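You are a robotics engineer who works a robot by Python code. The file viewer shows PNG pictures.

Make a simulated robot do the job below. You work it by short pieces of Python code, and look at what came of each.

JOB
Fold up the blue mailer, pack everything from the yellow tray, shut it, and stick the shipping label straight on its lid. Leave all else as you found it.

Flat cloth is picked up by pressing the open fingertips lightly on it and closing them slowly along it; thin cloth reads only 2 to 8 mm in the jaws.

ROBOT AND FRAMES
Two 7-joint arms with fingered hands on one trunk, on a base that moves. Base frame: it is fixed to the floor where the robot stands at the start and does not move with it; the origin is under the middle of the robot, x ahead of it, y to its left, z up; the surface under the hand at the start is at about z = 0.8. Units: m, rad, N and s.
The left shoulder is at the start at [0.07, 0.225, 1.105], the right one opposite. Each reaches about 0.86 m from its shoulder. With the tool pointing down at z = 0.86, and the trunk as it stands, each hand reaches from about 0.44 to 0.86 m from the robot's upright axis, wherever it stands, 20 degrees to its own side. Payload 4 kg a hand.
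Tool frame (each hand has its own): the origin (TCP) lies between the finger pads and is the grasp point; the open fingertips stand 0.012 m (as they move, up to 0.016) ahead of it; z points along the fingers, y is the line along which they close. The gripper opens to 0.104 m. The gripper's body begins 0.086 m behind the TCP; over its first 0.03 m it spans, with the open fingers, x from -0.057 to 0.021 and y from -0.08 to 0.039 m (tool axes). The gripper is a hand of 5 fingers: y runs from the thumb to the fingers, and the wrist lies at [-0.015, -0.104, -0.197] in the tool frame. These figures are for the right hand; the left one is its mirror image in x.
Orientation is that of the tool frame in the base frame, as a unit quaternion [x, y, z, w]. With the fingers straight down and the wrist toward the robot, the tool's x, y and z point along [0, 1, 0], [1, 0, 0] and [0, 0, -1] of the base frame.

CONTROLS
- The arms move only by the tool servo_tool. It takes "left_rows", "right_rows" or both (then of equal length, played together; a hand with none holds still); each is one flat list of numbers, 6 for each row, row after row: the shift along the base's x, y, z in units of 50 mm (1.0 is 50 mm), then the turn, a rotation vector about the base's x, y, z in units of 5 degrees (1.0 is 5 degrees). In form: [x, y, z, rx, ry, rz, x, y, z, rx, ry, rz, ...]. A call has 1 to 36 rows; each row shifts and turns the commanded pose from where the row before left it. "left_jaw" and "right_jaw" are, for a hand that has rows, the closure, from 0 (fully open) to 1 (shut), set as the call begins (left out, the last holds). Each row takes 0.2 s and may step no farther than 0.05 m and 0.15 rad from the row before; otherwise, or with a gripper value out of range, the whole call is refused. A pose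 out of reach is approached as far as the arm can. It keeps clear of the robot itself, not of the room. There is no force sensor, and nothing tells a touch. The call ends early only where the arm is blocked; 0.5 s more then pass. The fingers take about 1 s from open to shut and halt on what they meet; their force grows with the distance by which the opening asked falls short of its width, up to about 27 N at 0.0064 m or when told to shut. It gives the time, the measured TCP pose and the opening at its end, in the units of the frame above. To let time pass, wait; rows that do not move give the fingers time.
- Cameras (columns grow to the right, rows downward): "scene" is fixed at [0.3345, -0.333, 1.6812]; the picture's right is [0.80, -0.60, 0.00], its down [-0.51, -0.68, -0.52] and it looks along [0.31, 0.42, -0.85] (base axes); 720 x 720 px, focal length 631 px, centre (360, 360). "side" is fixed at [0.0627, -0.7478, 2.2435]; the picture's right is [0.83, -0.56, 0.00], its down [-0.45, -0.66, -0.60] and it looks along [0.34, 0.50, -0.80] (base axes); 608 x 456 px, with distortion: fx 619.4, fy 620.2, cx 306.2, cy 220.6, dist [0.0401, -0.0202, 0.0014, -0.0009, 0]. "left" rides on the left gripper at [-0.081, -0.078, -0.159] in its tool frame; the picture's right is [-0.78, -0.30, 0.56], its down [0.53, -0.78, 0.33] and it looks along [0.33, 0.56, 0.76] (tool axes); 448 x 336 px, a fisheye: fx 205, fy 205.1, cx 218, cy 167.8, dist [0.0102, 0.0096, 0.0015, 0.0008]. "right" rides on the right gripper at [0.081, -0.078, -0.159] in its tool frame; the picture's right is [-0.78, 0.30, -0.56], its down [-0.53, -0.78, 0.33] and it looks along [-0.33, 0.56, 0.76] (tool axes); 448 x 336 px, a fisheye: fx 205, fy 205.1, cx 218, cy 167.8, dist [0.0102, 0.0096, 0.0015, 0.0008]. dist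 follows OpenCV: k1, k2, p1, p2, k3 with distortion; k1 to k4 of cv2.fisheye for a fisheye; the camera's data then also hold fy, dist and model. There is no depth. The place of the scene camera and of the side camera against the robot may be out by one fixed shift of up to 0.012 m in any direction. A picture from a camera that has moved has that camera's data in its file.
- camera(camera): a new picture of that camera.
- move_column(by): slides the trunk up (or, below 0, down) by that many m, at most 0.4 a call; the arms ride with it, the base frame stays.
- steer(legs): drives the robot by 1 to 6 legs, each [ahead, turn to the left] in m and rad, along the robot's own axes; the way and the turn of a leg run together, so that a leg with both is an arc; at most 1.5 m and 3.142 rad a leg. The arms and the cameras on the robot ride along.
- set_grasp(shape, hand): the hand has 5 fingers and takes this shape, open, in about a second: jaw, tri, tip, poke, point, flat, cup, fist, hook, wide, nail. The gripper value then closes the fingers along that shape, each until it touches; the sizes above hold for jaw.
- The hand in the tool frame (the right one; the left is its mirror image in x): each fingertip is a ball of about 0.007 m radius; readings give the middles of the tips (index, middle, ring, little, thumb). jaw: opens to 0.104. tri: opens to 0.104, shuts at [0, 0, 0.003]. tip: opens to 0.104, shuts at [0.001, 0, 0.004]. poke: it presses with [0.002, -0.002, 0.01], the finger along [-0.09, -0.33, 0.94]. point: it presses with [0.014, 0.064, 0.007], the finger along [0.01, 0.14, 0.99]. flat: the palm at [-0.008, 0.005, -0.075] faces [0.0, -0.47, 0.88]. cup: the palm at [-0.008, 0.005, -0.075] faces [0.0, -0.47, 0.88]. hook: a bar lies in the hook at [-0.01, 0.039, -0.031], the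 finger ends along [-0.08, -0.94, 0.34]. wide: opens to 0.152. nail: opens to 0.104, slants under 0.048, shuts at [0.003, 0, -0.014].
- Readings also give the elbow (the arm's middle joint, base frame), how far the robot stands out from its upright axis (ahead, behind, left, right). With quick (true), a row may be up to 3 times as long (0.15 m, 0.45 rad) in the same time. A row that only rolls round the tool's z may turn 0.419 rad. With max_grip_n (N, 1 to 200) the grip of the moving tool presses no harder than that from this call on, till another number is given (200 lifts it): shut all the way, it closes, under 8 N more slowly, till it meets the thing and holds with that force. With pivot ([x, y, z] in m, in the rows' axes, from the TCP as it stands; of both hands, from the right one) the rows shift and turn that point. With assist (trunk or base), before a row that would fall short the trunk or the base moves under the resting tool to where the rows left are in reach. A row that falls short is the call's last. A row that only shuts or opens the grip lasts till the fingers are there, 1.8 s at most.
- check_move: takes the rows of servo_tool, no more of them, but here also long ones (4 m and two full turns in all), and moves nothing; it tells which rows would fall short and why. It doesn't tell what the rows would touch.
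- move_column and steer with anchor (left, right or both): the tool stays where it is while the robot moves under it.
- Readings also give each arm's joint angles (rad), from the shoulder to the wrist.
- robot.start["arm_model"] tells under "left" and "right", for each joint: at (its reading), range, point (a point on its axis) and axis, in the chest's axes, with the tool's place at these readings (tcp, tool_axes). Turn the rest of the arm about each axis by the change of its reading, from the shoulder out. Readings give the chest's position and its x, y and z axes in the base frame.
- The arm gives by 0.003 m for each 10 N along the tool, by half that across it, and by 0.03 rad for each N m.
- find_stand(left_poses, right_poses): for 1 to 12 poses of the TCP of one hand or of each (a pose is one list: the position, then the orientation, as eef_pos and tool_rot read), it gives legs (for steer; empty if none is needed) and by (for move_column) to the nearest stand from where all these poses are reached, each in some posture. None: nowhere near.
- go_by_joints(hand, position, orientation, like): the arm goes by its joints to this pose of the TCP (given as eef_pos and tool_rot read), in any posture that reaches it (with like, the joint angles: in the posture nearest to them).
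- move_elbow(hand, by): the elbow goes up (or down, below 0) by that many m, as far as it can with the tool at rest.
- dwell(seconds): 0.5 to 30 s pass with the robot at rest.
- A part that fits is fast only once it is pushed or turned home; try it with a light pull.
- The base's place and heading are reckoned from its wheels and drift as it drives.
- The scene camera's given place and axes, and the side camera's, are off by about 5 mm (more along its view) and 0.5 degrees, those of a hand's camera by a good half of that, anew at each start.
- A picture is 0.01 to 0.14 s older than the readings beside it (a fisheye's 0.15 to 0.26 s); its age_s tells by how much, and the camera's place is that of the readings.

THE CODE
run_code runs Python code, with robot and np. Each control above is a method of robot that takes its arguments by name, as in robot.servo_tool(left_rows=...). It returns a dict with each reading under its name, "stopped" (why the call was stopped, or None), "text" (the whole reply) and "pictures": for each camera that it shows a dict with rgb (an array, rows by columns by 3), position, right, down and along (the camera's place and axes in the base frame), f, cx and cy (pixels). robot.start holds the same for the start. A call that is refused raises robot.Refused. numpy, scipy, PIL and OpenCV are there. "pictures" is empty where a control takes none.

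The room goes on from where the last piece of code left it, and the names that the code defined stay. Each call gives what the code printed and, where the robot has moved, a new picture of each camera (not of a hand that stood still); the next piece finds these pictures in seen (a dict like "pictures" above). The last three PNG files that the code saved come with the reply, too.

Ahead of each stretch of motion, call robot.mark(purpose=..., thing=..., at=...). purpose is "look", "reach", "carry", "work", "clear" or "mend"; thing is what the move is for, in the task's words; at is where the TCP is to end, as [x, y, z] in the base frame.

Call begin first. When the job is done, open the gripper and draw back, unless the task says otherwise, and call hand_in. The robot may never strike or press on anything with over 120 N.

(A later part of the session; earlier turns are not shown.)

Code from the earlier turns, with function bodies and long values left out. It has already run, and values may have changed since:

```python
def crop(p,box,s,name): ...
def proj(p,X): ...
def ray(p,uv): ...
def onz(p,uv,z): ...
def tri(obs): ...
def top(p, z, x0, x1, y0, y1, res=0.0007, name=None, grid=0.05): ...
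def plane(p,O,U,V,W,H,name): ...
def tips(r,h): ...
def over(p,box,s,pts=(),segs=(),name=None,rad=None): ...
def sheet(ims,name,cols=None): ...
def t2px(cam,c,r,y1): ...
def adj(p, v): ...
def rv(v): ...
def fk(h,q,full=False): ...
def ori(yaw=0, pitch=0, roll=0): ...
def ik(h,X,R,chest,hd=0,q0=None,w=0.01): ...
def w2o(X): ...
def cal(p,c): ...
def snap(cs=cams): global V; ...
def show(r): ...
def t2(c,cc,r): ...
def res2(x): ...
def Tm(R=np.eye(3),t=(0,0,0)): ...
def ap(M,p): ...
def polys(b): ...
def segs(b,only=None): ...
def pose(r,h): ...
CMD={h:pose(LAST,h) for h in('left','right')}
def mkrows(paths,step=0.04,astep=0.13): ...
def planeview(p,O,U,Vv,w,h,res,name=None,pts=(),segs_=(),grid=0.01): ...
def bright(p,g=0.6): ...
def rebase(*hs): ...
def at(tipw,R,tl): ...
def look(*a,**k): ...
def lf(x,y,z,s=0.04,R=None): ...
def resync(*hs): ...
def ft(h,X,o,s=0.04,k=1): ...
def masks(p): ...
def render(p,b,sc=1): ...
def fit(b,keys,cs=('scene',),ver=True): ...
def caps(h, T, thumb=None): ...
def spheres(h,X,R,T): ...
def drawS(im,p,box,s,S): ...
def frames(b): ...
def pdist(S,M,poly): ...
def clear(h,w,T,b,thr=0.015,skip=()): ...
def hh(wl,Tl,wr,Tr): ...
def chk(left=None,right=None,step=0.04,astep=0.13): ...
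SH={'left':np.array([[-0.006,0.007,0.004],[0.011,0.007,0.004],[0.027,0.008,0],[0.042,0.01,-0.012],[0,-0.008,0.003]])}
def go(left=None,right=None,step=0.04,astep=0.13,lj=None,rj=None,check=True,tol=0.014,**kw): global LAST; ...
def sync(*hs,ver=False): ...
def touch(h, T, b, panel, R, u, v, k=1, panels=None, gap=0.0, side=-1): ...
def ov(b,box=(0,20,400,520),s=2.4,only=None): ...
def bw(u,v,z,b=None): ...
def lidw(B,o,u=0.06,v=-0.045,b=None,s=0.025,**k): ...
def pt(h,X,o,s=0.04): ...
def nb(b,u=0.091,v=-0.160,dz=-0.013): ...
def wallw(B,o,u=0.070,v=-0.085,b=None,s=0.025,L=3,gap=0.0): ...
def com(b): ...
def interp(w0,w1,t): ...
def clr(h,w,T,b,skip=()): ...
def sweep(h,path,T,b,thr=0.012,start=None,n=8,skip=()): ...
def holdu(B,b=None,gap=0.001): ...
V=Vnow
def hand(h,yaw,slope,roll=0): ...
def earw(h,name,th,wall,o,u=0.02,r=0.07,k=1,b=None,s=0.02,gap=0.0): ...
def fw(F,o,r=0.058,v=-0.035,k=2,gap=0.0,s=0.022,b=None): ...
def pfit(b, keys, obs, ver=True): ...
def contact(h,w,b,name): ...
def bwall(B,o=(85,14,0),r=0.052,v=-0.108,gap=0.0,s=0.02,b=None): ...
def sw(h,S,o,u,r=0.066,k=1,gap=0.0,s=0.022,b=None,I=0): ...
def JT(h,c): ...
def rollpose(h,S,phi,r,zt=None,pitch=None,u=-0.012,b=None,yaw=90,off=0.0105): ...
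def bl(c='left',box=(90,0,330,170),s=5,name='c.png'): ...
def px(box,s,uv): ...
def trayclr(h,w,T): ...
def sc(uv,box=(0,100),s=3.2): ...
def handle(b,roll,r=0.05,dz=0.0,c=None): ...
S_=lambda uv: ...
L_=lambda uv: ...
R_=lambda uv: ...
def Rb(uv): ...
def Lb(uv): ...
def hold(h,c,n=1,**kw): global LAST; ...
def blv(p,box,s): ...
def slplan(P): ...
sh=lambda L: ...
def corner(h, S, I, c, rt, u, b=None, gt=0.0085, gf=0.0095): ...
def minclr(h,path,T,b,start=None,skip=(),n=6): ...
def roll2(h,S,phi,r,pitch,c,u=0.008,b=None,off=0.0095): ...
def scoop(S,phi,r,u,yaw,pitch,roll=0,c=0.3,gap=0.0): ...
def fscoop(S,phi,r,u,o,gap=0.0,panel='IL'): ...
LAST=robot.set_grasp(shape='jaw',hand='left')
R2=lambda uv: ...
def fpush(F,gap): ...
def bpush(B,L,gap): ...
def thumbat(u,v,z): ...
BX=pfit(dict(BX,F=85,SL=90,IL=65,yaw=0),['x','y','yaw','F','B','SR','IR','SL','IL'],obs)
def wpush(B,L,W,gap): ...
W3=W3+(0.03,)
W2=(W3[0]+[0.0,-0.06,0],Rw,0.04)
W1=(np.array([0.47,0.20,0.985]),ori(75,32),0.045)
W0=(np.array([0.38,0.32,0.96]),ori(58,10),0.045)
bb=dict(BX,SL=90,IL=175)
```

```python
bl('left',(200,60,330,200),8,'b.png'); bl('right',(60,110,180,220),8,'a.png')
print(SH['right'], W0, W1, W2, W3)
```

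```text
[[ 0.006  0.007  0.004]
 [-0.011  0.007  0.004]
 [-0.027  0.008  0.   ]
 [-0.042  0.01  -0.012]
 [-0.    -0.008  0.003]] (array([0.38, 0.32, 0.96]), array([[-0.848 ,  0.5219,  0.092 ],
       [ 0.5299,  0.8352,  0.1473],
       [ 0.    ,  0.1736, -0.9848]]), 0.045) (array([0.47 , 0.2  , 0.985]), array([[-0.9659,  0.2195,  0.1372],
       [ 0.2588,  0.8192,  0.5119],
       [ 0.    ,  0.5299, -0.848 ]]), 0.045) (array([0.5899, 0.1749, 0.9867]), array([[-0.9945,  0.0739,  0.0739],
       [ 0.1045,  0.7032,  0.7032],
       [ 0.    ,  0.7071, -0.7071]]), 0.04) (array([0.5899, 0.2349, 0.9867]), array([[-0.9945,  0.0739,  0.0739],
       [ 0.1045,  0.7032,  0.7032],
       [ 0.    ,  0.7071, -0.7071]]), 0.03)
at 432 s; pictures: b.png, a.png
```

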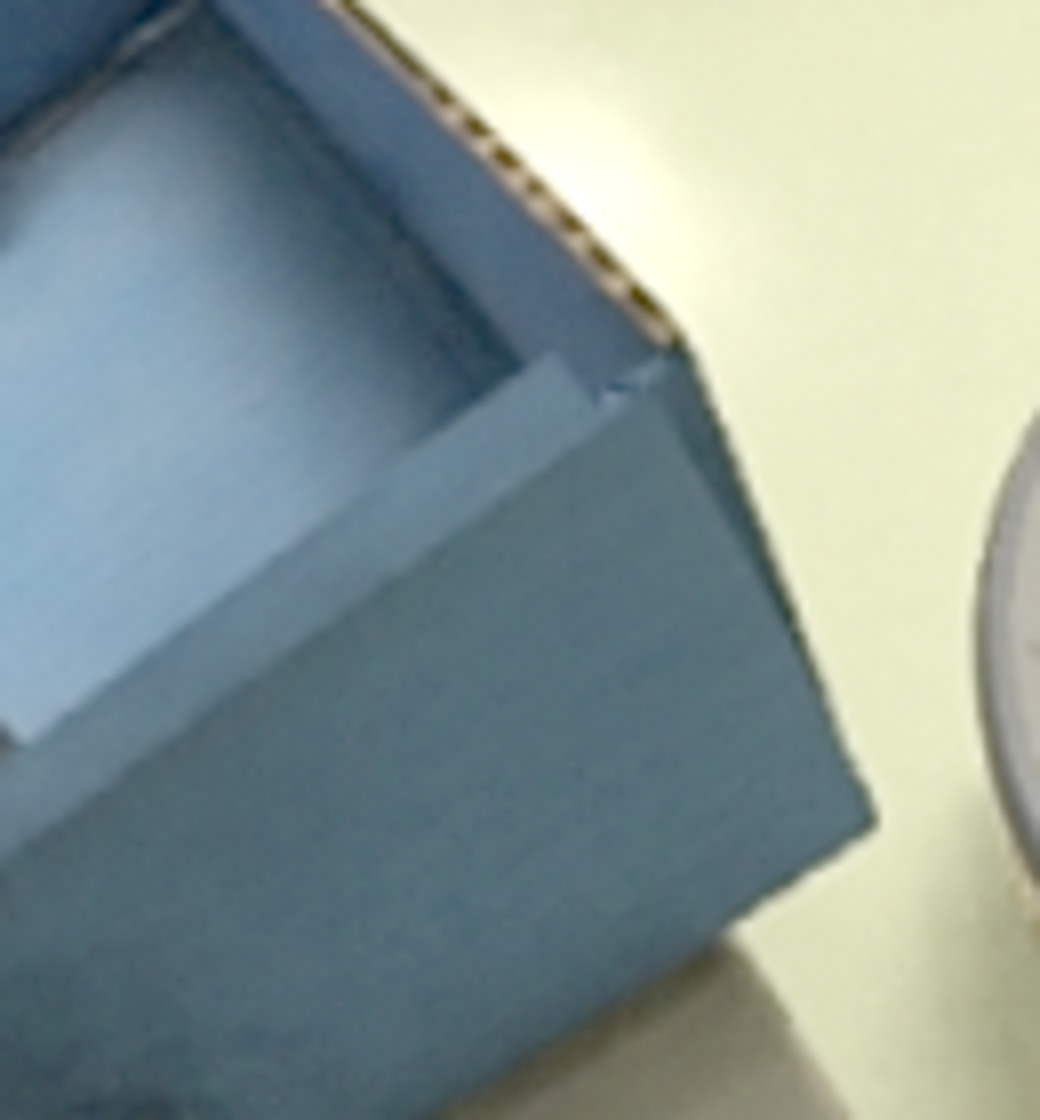

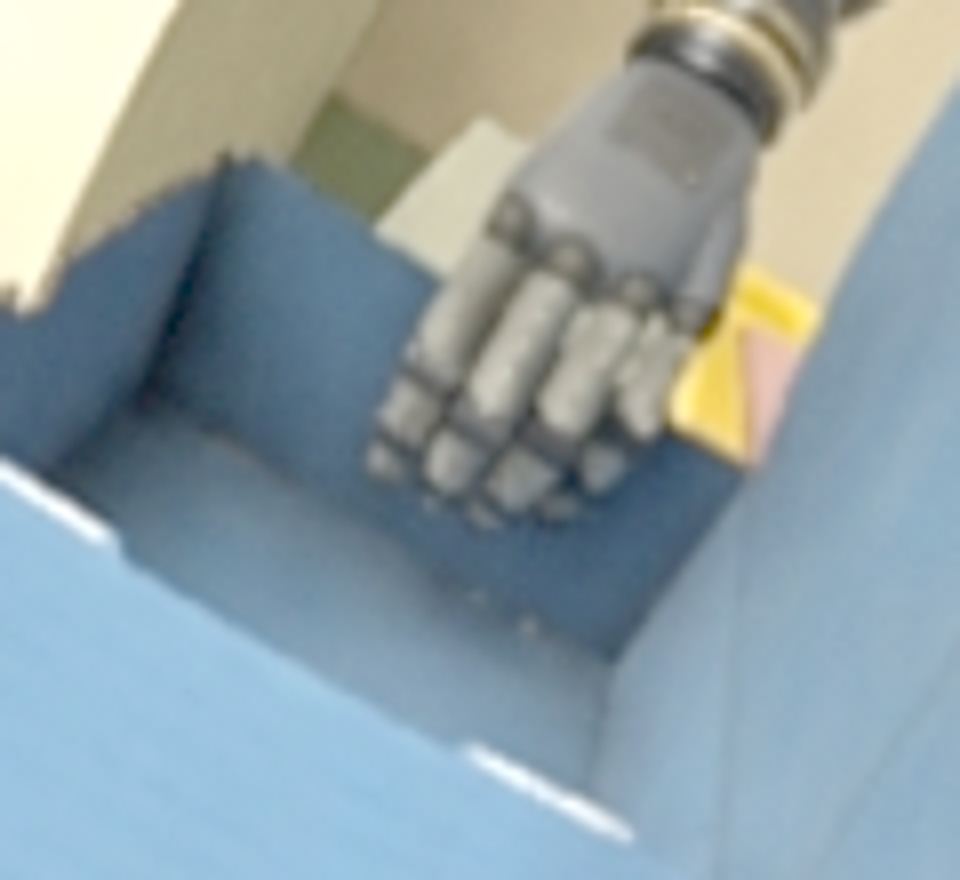

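```python
pl=lambda uv:px((200,60),8,uv); pr=lambda uv:px((60,110),8,uv); ps=lambda uv:px((50,180),7,uv)
G=frames(BX); Fi=np.linalg.inv(G['floor'])
for nm,obs in dict(strip_in=[('left',pl((555,352))),('scene',ps((64,455))),('right',pr((250,160)))],
                   strip_in2=[('left',pl((555,352))),('scene',ps((64,455)))],
                   out_top=[('left',pl((650,392))),('scene',ps((45,445)))],
                   Ftop=[('left',pl((685,340))),('scene',ps((28,470))),('right',pr((225,155)))],
                   foot=[('scene',ps((205,672))),('right',pr((148,392)))]).items():
    X,e=tri([(V[c],uv) for c,uv in obs]); print(nm,np.round(X,4),np.round(ap(Fi,X),4),np.round(np.array(e).ravel(),1))
X=onz(V['left'],pl((878,822)),0.8); print('floor corner',X,ap(Fi,X))
for uv in((555,352),(25,745),(650,392),(0,862)):
    for z in (0.886,0.889,0.892):
        X=onz(V['left'],pl(uv),z); print(uv,z,np.round(ap(Fi,X),4))
print(np.round([ap(Fi,t) for t in tips(LAST,'left')],4))
```

```text
strip_in [0.3405 0.5431 0.8907] [-0.0905  0.1243  0.0897] [ 2.1 -2.3 -0.3  0.6  1.1  0.5]
strip_in2 [0.342  0.5438 0.8909] [-0.0891  0.125   0.0899] [ 0.8 -0.6  0.4 -0.2]
out_top [0.3388 0.5517 0.8888] [-0.0925  0.1329  0.0878] [-0.2  0.1 -0.1  0. ]
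Ftop [0.3318 0.5473 0.8868] [-0.0994  0.1282  0.0858] [ 1.6 -1.5 -0.2  0.8  1.   0.3]
foot [0.3429 0.5383 0.813 ] [-0.088   0.1196  0.012 ] [-0.3  0.5  0.4  0. ]
floor corner [0.3394 0.5497 0.8   ] [-0.0919  0.1309 -0.001 ]
(555, 352) 0.886 [-0.0888  0.12    0.085 ]
(555, 352) 0.889 [-0.0886  0.1231  0.088 ]
(555, 352) 0.892 [-0.0884  0.1262  0.091 ]
(25, 745) 0.886 [-0.0285  0.1203  0.085 ]
(25, 745) 0.889 [-0.0301  0.1234  0.088 ]
(25, 745) 0.892 [-0.0317  0.1265  0.091 ]
(650, 392) 0.886 [-0.0929  0.1303  0.085 ]
(650, 392) 0.889 [-0.0926  0.1331  0.088 ]
(650, 392) 0.892 [-0.0923  0.1359  0.091 ]
(0, 862) 0.886 [-0.0224  0.1305  0.085 ]
(0, 862) 0.889 [-0.0242  0.1333  0.088 ]
(0, 862) 0.892 [-0.0259  0.1361  0.091 ]
[[-0.0087  0.1213  0.0342]
 [ 0.0054  0.1203  0.035 ]
 [ 0.023   0.1203  0.0373]
 [ 0.0386  0.1201  0.0489]
 [-0.0042  0.1395  0.0366]]
at 432 s; pictures: none, as the robot has not moved
```

```python
BX.update(x=0.4255,y=0.4145,SL=91,IL=180,F=84,B=88)
print(LAST['text'])
TR=np.array(LAST['right_fingertips']); TL=np.array(LAST['left_fingertips']); wl=pose(LAST,'left')
def hhd(wl,Tl,wr,Tr):
    A,Na=spheres('left',np.array(wl[0]),wl[1],Tl); B,Nb=spheres('right',np.array(wr[0]),wr[1],Tr)
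    d=np.linalg.norm(A[:,None,:3]-B[None,:,:3],axis=2)-A[:,3:4]-B[None,:,3]; i,j=np.unravel_index(d.argmin(),d.shape); return d[i,j],Na[i],Nb[j]
chest=np.array(LAST['chest position']); hd=LAST['robot x, y, heading'][2]
qR=LAST['right_joint angles']
res=[]
for u in (-0.05,-0.06):
  Pt=bw(u,0.1305,0.890)
  for yaw in (0,20,40,60,90,110):
    for pitch in (0,15,30):
      for roll in (-30,-15,0):
        R=ori(yaw,pitch,roll); mid=(TR[0]+TR[1]+TR[4])/3
        X=Pt+[0,0,0.0065]-R@mid
        d=hhd(wl,TL,(X,R),TR)
        if d[0]>0.002:
            q,e1,e2,el=ik('right',X,R,chest,hd,qR)
            res.append((u,yaw,pitch,roll,round(d[0]*1e3),d[1:],round(np.degrees(np.arccos(-R[2,2]))),round(e1*1e3,1),np.round(q,2),np.round(el,2)))
for r in res: print(r)
```

```text
time_s: 429.2
left_eef_pos: [0.4273, 0.5535, 0.8371]
left_tool_rot: [0.999, -0.017, -0.001, 0.031]
left_finger_gap: 0.0162
left_shape: jaw
left_fingertips: [[-0.0045, 0.0159, 0.0029], [0.0096, 0.0169, 0.0021], [0.0272, 0.017, -0.0002], [0.0428, 0.0179, -0.0118], [-0.0001, -0.0021, -0.0006]]
left_joint angles: [1.567, 1.072, -2.047, 1.885, -0.997, 0.681, 1.955]
left_elbow: [0.2569, 0.8724, 1.1673]
right_eef_pos: [0.5206, 0.2342, 0.9962]
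right_tool_rot: [0.048, 0.923, 0.382, 0.02]
right_finger_gap: 0.0
right_shape: jaw
right_fingertips: [[0.0057, 0.0044, 0.004], [-0.0118, 0.0005, 0.003], [-0.0269, 0.0024, 0.0004], [-0.0422, 0.0407, -0.0115], [-0.0018, 0.0002, 0.0009]]
right_joint angles: [1.634, 0.909, -2.019, 1.515, 0.188, 0.925, 1.182]
right_elbow: [0.2539, -0.1059, 1.1814]
left joints allow a turn about the tool's z of: [5.411, -0.349]
trunk travel left (down, up): [-0.67, 0.27]
robot x, y, heading: [-0.0078, 0.3786, -0.051]
stands out: [0.594, 0.27, 0.582, 0.55]
chest position: [-0.0077, 0.3801, 1.1759]
chest axes: [[0.9988, -0.0486, -0.0002], [0.0486, 0.9988, 0.0], [0.0002, 0.0, 1.0]]
(-0.05, 0, 30, -30, 7, ('palm', 'f1'), 41, np.float64(6.0), array([ 0.59, -0.38, -1.57,  1.56, -0.7 , -1.98,  0.83]), array([0.22, 0.28, 0.93]))
(-0.05, 0, 30, -15, 9, ('palm', 'f1'), 33, np.float64(0.0), array([ 0.65, -0.34, -1.59,  1.65, -0.58, -1.99,  1.1 ]), array([0.24, 0.27, 0.93]))
(-0.05, 0, 30, 0, 10, ('palm', 'f1'), 30, np.float64(0.0), array([ 0.8 , -0.26, -1.67,  1.77, -0.38, -1.99,  1.48]), array([0.28, 0.24, 0.96]))
(-0.05, 20, 30, -30, 8, ('palm', 'f3'), 41, np.float64(0.0), array([ 1.32, -0.38, -2.  ,  1.79,  0.18, -1.93,  1.45]), array([0.34, 0.28, 1.09]))
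(-0.05, 20, 30, -15, 6, ('palm', 'f3'), 33, np.float64(0.0), array([ 1.18, -0.23, -1.89,  1.89, -0.01, -1.85,  1.49]), array([0.35, 0.23, 1.05]))
(-0.05, 40, 30, -30, 3, ('palm', 'f2'), 41, np.float64(0.0), array([ 1.22, -0.13, -1.94,  1.99, -0.1 , -1.62,  1.17]), array([0.36, 0.2 , 1.06]))
(-0.05, 110, 0, -30, 2, ('palm', 'f2'), 30, np.float64(0.0), array([ 1.98, -0.13, -2.24,  1.92,  0.29, -0.31,  1.05]), array([0.36, 0.2 , 1.29]))
(-0.05, 110, 0, -15, 2, ('palm', 'f2'), 15, np.float64(0.0), array([ 2.09, -0.23, -2.33,  1.75,  0.26,  0.09,  1.35]), array([0.34, 0.23, 1.32]))
(-0.06, 0, 15, -30, 6, ('palm', 'f1'), 33, np.float64(23.3), array([ 1.3 , -0.38, -1.78,  1.63,  0.54, -1.99,  1.55]), array([0.34, 0.28, 1.09]))
(-0.06, 0, 15, -15, 7, ('palm', 'f1'), 21, np.float64(6.8), array([ 1.3 , -0.38, -1.78,  1.67,  0.53, -1.99,  1.75]), array([0.34, 0.28, 1.09]))
(-0.06, 0, 15, 0, 6, ('palm', 'f3'), 15, np.float64(0.0), array([ 1.55, -0.38, -1.92,  1.79,  0.73, -1.78,  2.19]), array([0.36, 0.28, 1.16]))
(-0.06, 0, 30, -30, 16, ('palm', 'f1'), 41, np.float64(6.8), array([ 0.54, -0.38, -1.57,  1.57, -0.75, -1.98,  0.81]), array([0.21, 0.29, 0.92]))
(-0.06, 0, 30, -15, 16, ('palm', 'f3'), 33, np.float64(0.0), array([ 0.6 , -0.34, -1.58,  1.66, -0.64, -1.99,  1.07]), array([0.23, 0.27, 0.93]))
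(-0.06, 0, 30, 0, 14, ('palm', 'f3'), 30, np.float64(0.0), array([ 0.73, -0.26, -1.65,  1.78, -0.46, -1.99,  1.42]), array([0.26, 0.25, 0.94]))
(-0.06, 20, 15, -30, 3, ('palm', 'f3'), 33, np.float64(0.0), array([ 0.74, -0.35, -1.55,  1.69, -0.31, -1.99,  0.77]), array([0.26, 0.27, 0.95]))
(-0.06, 20, 30, -30, 12, ('palm', 'f3'), 41, np.float64(0.0), array([ 1.27, -0.38, -1.99,  1.8 ,  0.14, -1.96,  1.42]), array([0.34, 0.28, 1.08]))
(-0.06, 20, 30, -15, 8, ('palm', 'f3'), 33, np.float64(0.0), array([ 1.15, -0.24, -1.89,  1.9 , -0.03, -1.88,  1.48]), array([0.34, 0.23, 1.04]))
(-0.06, 20, 30, 0, 2, ('palm', 'f3'), 30, np.float64(0.0), array([ 0.98, -0.09, -1.77,  1.99, -0.2 , -1.74,  1.51]), array([0.32, 0.19, 0.99]))
(-0.06, 40, 30, -30, 8, ('palm', 'f3'), 41, np.float64(0.0), array([ 1.2 , -0.14, -1.94,  2.  , -0.11, -1.65,  1.16]), array([0.35, 0.2 , 1.05]))
(-0.06, 40, 30, -15, 2, ('palm', 'f3'), 33, np.float64(0.0), array([ 1.16, -0.02, -1.87,  2.06, -0.11, -1.5 ,  1.31]), array([0.35, 0.16, 1.04]))
(-0.06, 60, 30, -30, 8, ('palm', 'f3'), 41, np.float64(0.0), array([ 1.23,  0.08, -1.93,  2.1 , -0.17, -1.2 ,  1.03]), array([0.36, 0.13, 1.06]))
(-0.06, 90, 0, -30, 3, ('th', 'f3'), 30, np.float64(0.0), array([ 1.97, -0.22, -2.17,  1.99,  0.5 , -0.7 ,  1.17]), array([0.35, 0.23, 1.29]))
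(-0.06, 90, 15, -30, 8, ('th', 'f3'), 33, np.float64(0.0), array([ 1.65,  0.06, -2.08,  2.04,  0.14, -0.65,  1.02]), array([0.38, 0.13, 1.19]))
(-0.06, 90, 30, -30, 8, ('palm', 'f2'), 41, np.float64(0.0), array([ 1.35,  0.28, -1.93,  2.01, -0.16, -0.39,  0.91]), array([0.36, 0.06, 1.1 ]))
(-0.06, 90, 30, -15, 3, ('palm', 'f3'), 33, np.float64(0.0), array([ 1.42,  0.28, -1.95,  1.94,  0.02, -0.22,  1.05]), array([0.36, 0.06, 1.12]))
(-0.06, 110, 0, -30, 11, ('palm', 'f2'), 30, np.float64(0.0), array([ 1.98, -0.14, -2.23,  1.95,  0.3 , -0.34,  1.04]), array([0.36, 0.2 , 1.29]))
(-0.06, 110, 0, -15, 11, ('palm', 'f2'), 15, np.float64(0.0), array([ 2.09, -0.23, -2.32,  1.79,  0.28,  0.06,  1.34]), array([0.34, 0.23, 1.32]))
(-0.06, 110, 0, 0, 5, ('th', 'f3'), 0, np.float64(0.0), array([ 2.05, -0.27, -2.35,  1.57,  0.13,  0.42,  1.64]), array([0.34, 0.24, 1.31]))
(-0.06, 110, 15, -30, 11, ('palm', 'f2'), 33, np.float64(0.0), array([ 1.07,  0.27, -1.49,  1.92, -2.05,  0.67,  2.52]), array([0.33, 0.07, 1.02]))
(-0.06, 110, 15, -15, 10, ('palm', 'f2'), 21, np.float64(0.0), array([ 1.81,  0.03, -2.19,  1.78,  0.11,  0.12,  1.18]), array([0.37, 0.14, 1.24]))
(-0.06, 110, 30, -30, 11, ('palm', 'f2'), 41, np.float64(0.0), array([ 1.43,  0.28, -1.95,  1.81, -0.13,  0.15,  0.84]), array([0.36, 0.06, 1.12]))
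(-0.06, 110, 30, -15, 10, ('palm', 'f2'), 33, np.float64(0.0), array([ 1.52,  0.21, -2.02,  1.71,  0.01,  0.3 ,  1.03]), array([0.37, 0.08, 1.15]))
at 432 s; pictures: none, as the robot has not moved
```

```python
Rpz=ori(108,15,-15); midR=(TR[0]*2+TR[1]+TR[4]*2)/5
Pt=bw(-0.058,0.1300,0.890)
Xp=Pt-Rpz@midR; zl=min((Rpz@t)[2] for t in TR); Xp[2]=0.890+0.007-zl
print(Xp,[np.round(Rpz@t,4) for t in TR])
pathR=[(np.array([0.532,0.172,0.997]),ori(84,45),0.04),(np.array([0.43,0.175,0.99]),ori(88,40),0.045),(np.array([0.375,0.33,0.96]),ori(100,25,-8),0.045),(Xp+[-0.008,-0.02,0.025],Rpz,0.04),(Xp+[0,0,0.006],Rpz,0.02)]
sweep('right',pathR,TR,BX,thr=0.015)
w0=CMD['right']
for j,w in enumerate(pathR):
    print(j,[ (round(hhd(wl,TL,interp(w0,w,t),TR)[0]*1e3)) for t in (.25,.5,.75,1)]); w0=w
chk(right=pathR)
q=qR
for w in pathR:
    q,e1,e2,el=ik('right',w[0],w[1],chest,hd,q); print(np.round(q,2),round(e1*1e3,1),np.round(el,2))
```

```text
[0.3711 0.5434 0.9011] [array([-0.0062,  0.0035, -0.0041]), array([0.0111, 0.0049, 0.0004]), array([0.0239, 0.0103, 0.0072]), array([0.0222, 0.0454, 0.0318]), array([ 0.0017,  0.001 , -0.0003])]
r 0 [0.532 0.172 0.997] WR:f0 6o@0.1
r 1 [0.43  0.175 0.99 ] WR:f3 11o@0.8
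r 2 [0.375 0.33  0.96 ] 
r 3 [0.363 0.523 0.926] 
r 4 [0.371 0.543 0.907] EFL:f0 13o@1.0 | SL:f0 9i@1.0 | IL:f0 9i@1.0
0 [298, 313, 329, 345]
1 [340, 336, 333, 328]
2 [284, 241, 199, 159]
3 [114, 71, 39, 16]
4 [11, 7, 5, 4]
16 rows: every row is in reach
[ 1.63  0.94 -2.03  1.35  0.17  1.12  1.2 ] 0.0 [ 0.25 -0.11  1.18]
[ 1.74  1.18 -2.11  1.75 -0.03  0.99  1.26] 0.0 [ 0.18 -0.15  1.19]
[ 1.87  0.82 -2.21  2.07 -0.19  0.47  1.34] 0.0 [ 0.27 -0.09  1.23]
[ 1.88  0.11 -2.17  1.89 -0.11  0.09  1.45] 0.0 [0.37 0.12 1.26]
[ 1.82  0.05 -2.17  1.8  -0.12  0.09  1.44] 0.0 [0.37 0.14 1.25]
at 435 s; pictures: scene, side
```

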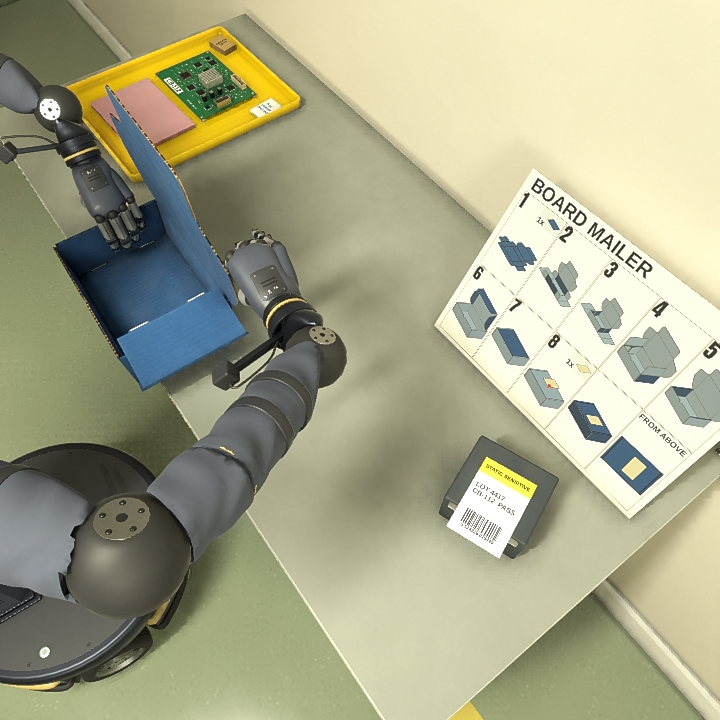

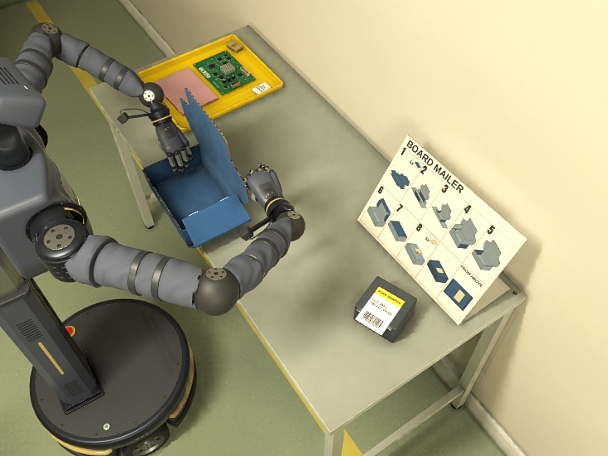

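```python
Rpz=ori(110,12,-11); zl=min((Rpz@t)[2] for t in TR); print([np.round(Rpz@t,4) for t in TR])
Xp=np.array([0.368,0.5410,0.890+0.007-zl])
pathR[3]=(Xp+[-0.008,-0.02,0.025],Rpz,0.04); pathR[4]=(Xp+[0,0,0.006],Rpz,0.02)
pathR[0]=(np.array([0.536,0.168,0.997]),ori(84,45),0.04); pathR[1]=(np.array([0.43,0.170,0.99]),ori(88,40),0.045)
print(hhd(wl,TL,pathR[4],TR),hhd(wl,TL,(Xp-[0,0,0.006],Rpz),TR))
robot.mark(purpose='reach',thing='mailer left wall top',at=[float(x) for x in pathR[4][0]])
go(right=pathR)
look(BX); ov(BX,(0,100,300,400),3.2); bl('left',(150,20,350,200),6,'c.png')
```

```text
[array([-0.0065,  0.0031, -0.004 ]), array([ 0.011 ,  0.0052, -0.0005]), array([0.024 , 0.0113, 0.0052]), array([0.0226, 0.048 , 0.0274]), array([ 0.0017,  0.001 , -0.0005])]
(np.float64(0.006624591114101066), 'palm', 'f2') (np.float64(0.008775980605496211), 'th', 'f3')
16 rows: every row is in reach
right t 439.8 pos [0.3688 0.5394 0.9045] err mm [ 0.8 -1.6 -2.5] deg [ 0.2 -0.1 -0.2] gap 0.0 q [1.861, 0.009, -2.199, 1.759, -0.117, 0.178, 1.518] el [0.3706, 0.1494, 1.2599]
at 443 s; pictures: scene, right, side, a.png, b.png, c.png
```

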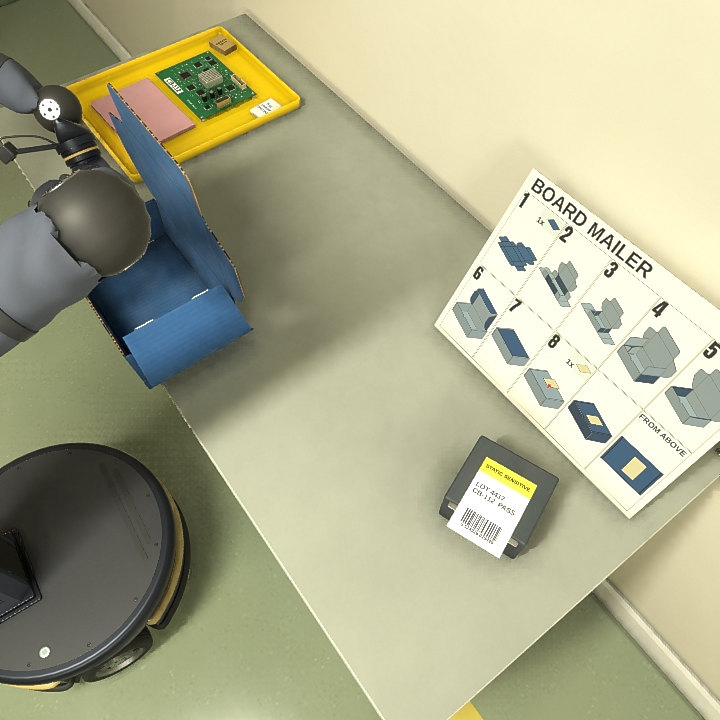

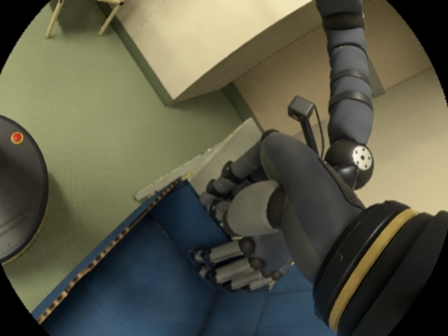

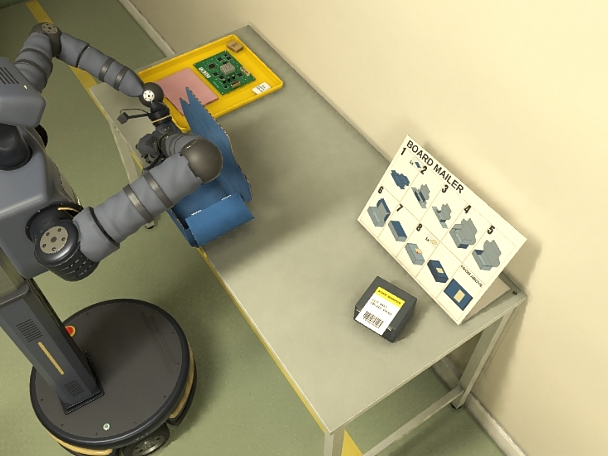

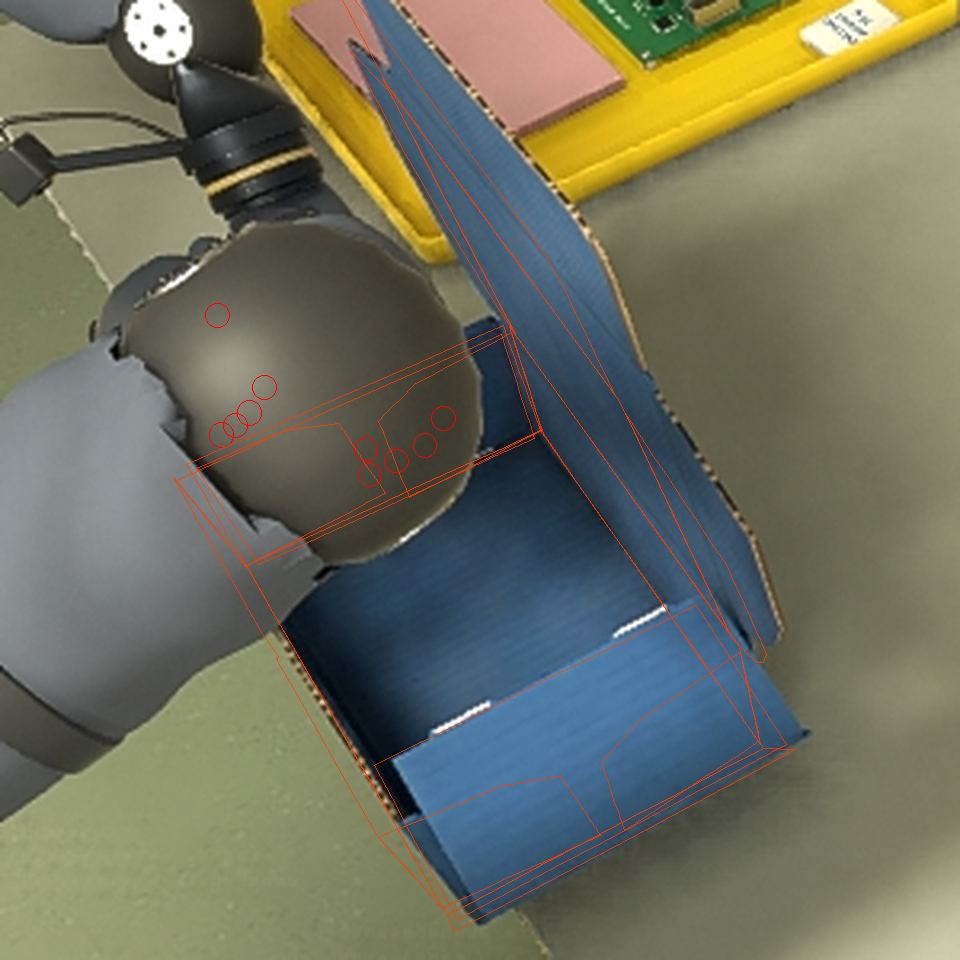

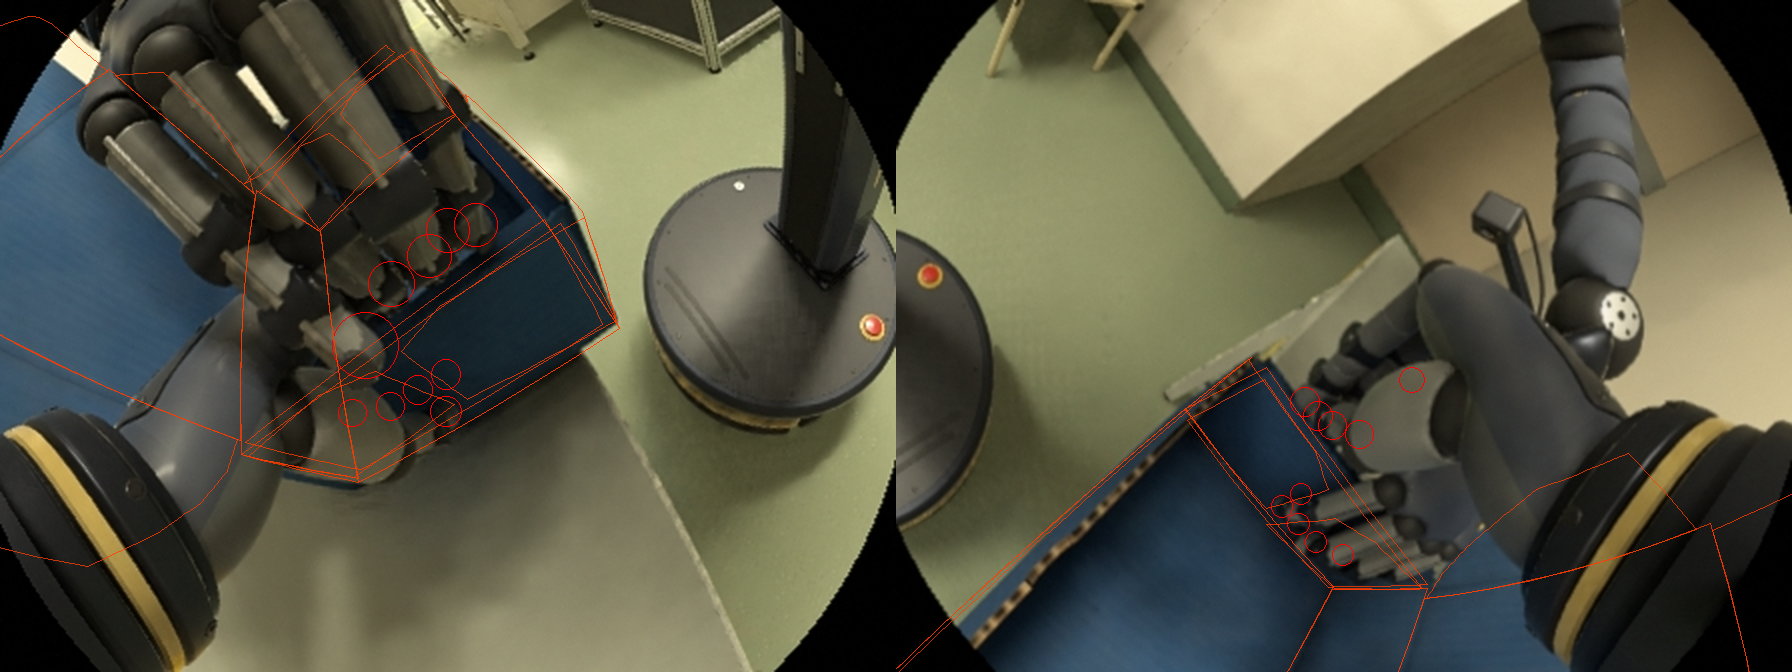

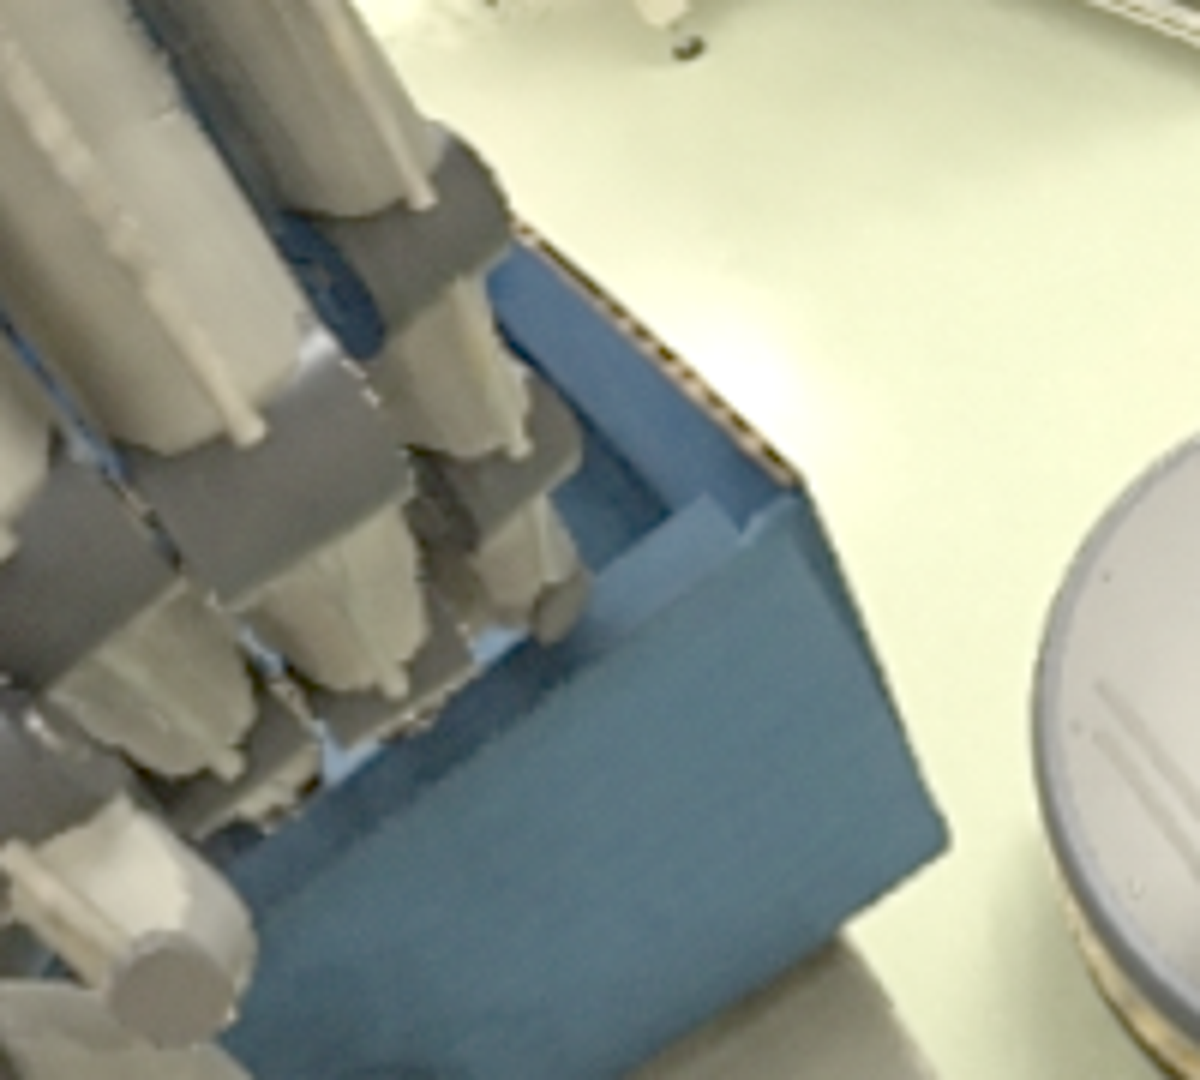

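```python
pl=lambda uv:px((150,20),6,uv)
for uv,z in(((708,492),0.8905),((325,785),0.8905),((797,533),0.8885),((400,815),0.8885),((948,845),0.800),((660,1055),0.800)):
    print(uv,np.round(onz(V['left'],pl(uv),z),4))
print(np.round(tips(LAST,'right'),4)); print(np.round(tips(LAST,'left'),4))
bl('right',(130,160,260,290),8,'c.png')
```

```text
(708, 492) [0.3425 0.5412 0.8905]
(325, 785) [0.3988 0.541  0.8905]
(797, 533) [0.3379 0.5523 0.8885]
(400, 815) [0.3921 0.5505 0.8885]
(948, 845) [0.3397 0.547  0.8   ]
(660, 1055) [0.4004 0.5494 0.8   ]
[[0.3623 0.5425 0.9005]
 [0.3798 0.5446 0.904 ]
 [0.3928 0.5506 0.9098]
 [0.3915 0.5873 0.9321]
 [0.3705 0.5404 0.904 ]]
[[0.4201 0.5383 0.8353]
 [0.4362 0.5376 0.8369]
 [0.4538 0.5373 0.8384]
 [0.4686 0.5367 0.851 ]
 [0.4263 0.5559 0.8363]]
at 443 s; pictures: c.png
```

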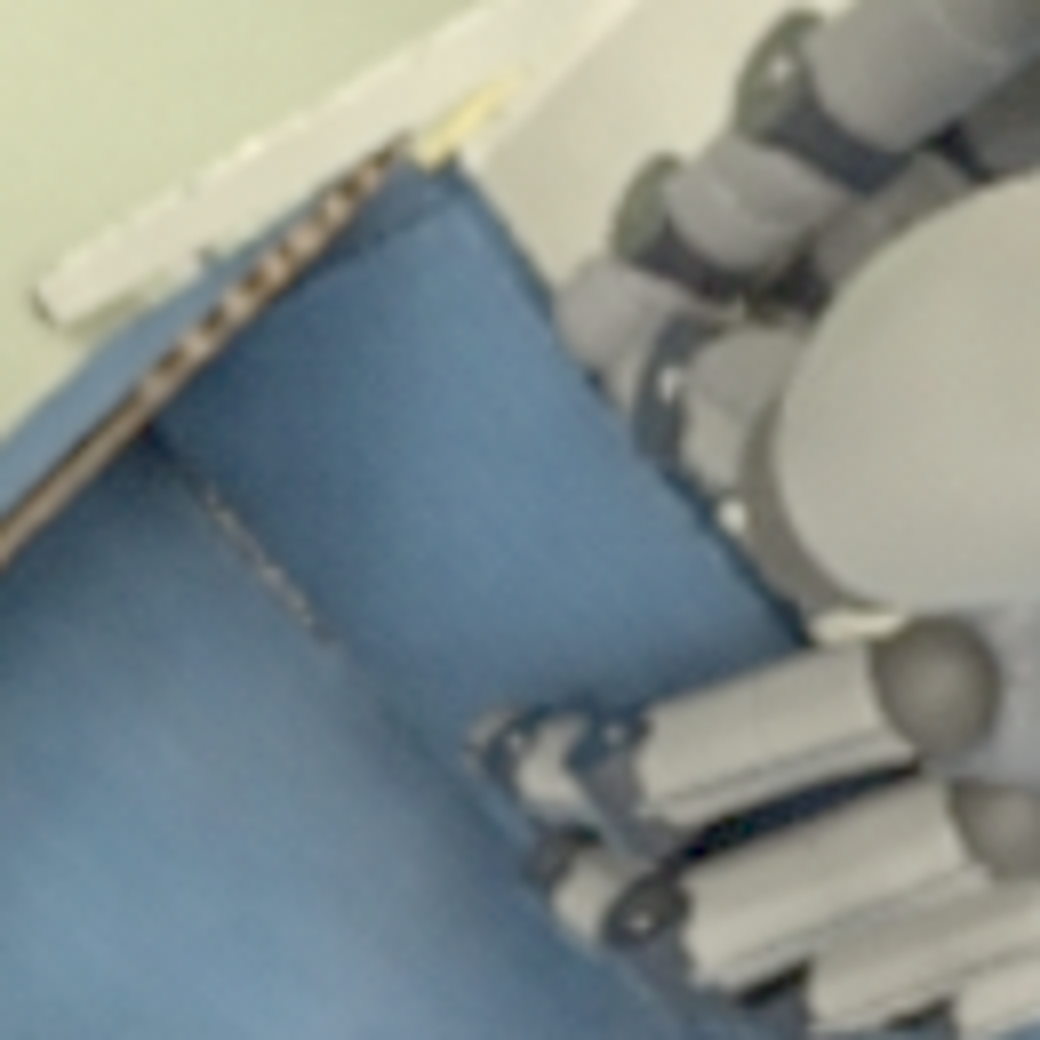

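```python
robot.mark(purpose='work',thing='mailer left wall top (seat tabs)',at=[0.370,0.542,0.890])
hold('left',1.0,1,max_grip_n=9)
go(right=[(np.array([0.370,0.542,0.900]),Rpz,0.007),(np.array([0.370,0.542,0.891]),Rpz,0.003)],tol=0.018)
print(np.round(tips(LAST,'right'),4)); print(LAST['left_fingertips'],LAST['left_eef_pos'])
look(BX); bl('left',(150,20,350,200),6,'b.png'); bl('right',(130,160,260,290),8,'c.png')
print([l for l in LAST['text'].split('\n') if ':' not in l])
```

```text
t 444.4 None [0.4274, 0.5538, 0.837] 0.0142 [[-0.0054, 0.0161, 0.0024], [0.0095, 0.0159, 0.0011], [0.0252, 0.0155, -0.001], [0.0422, 0.0179, -0.0122], [-0.0007, -0.0038, 0.0022]]
5 rows: every row is in reach
right t 446.6 pos [0.3728 0.5407 0.8979] err mm [ 2.8 -1.3  6.9] deg [ 0.6  0.1 -0.3] gap 0.0 q [1.833, 0.007, -2.197, 1.737, -0.12, 0.183, 1.504] el [0.3731, 0.1515, 1.2509]
[[0.3667 0.5424 0.8934]
 [0.3838 0.5458 0.8974]
 [0.3968 0.5518 0.9032]
 [0.3957 0.5884 0.9257]
 [0.3745 0.5417 0.8974]]
[[-0.0048, 0.0161, 0.0041], [0.0098, 0.0179, 0.0039], [0.0262, 0.0163, -0.0001], [0.0424, 0.0176, -0.0121], [-0.0007, -0.0038, 0.0022]] [0.4272, 0.5534, 0.8369]
[]
at 447 s; pictures: scene, right, left, side, a.png, b.png, c.png
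```

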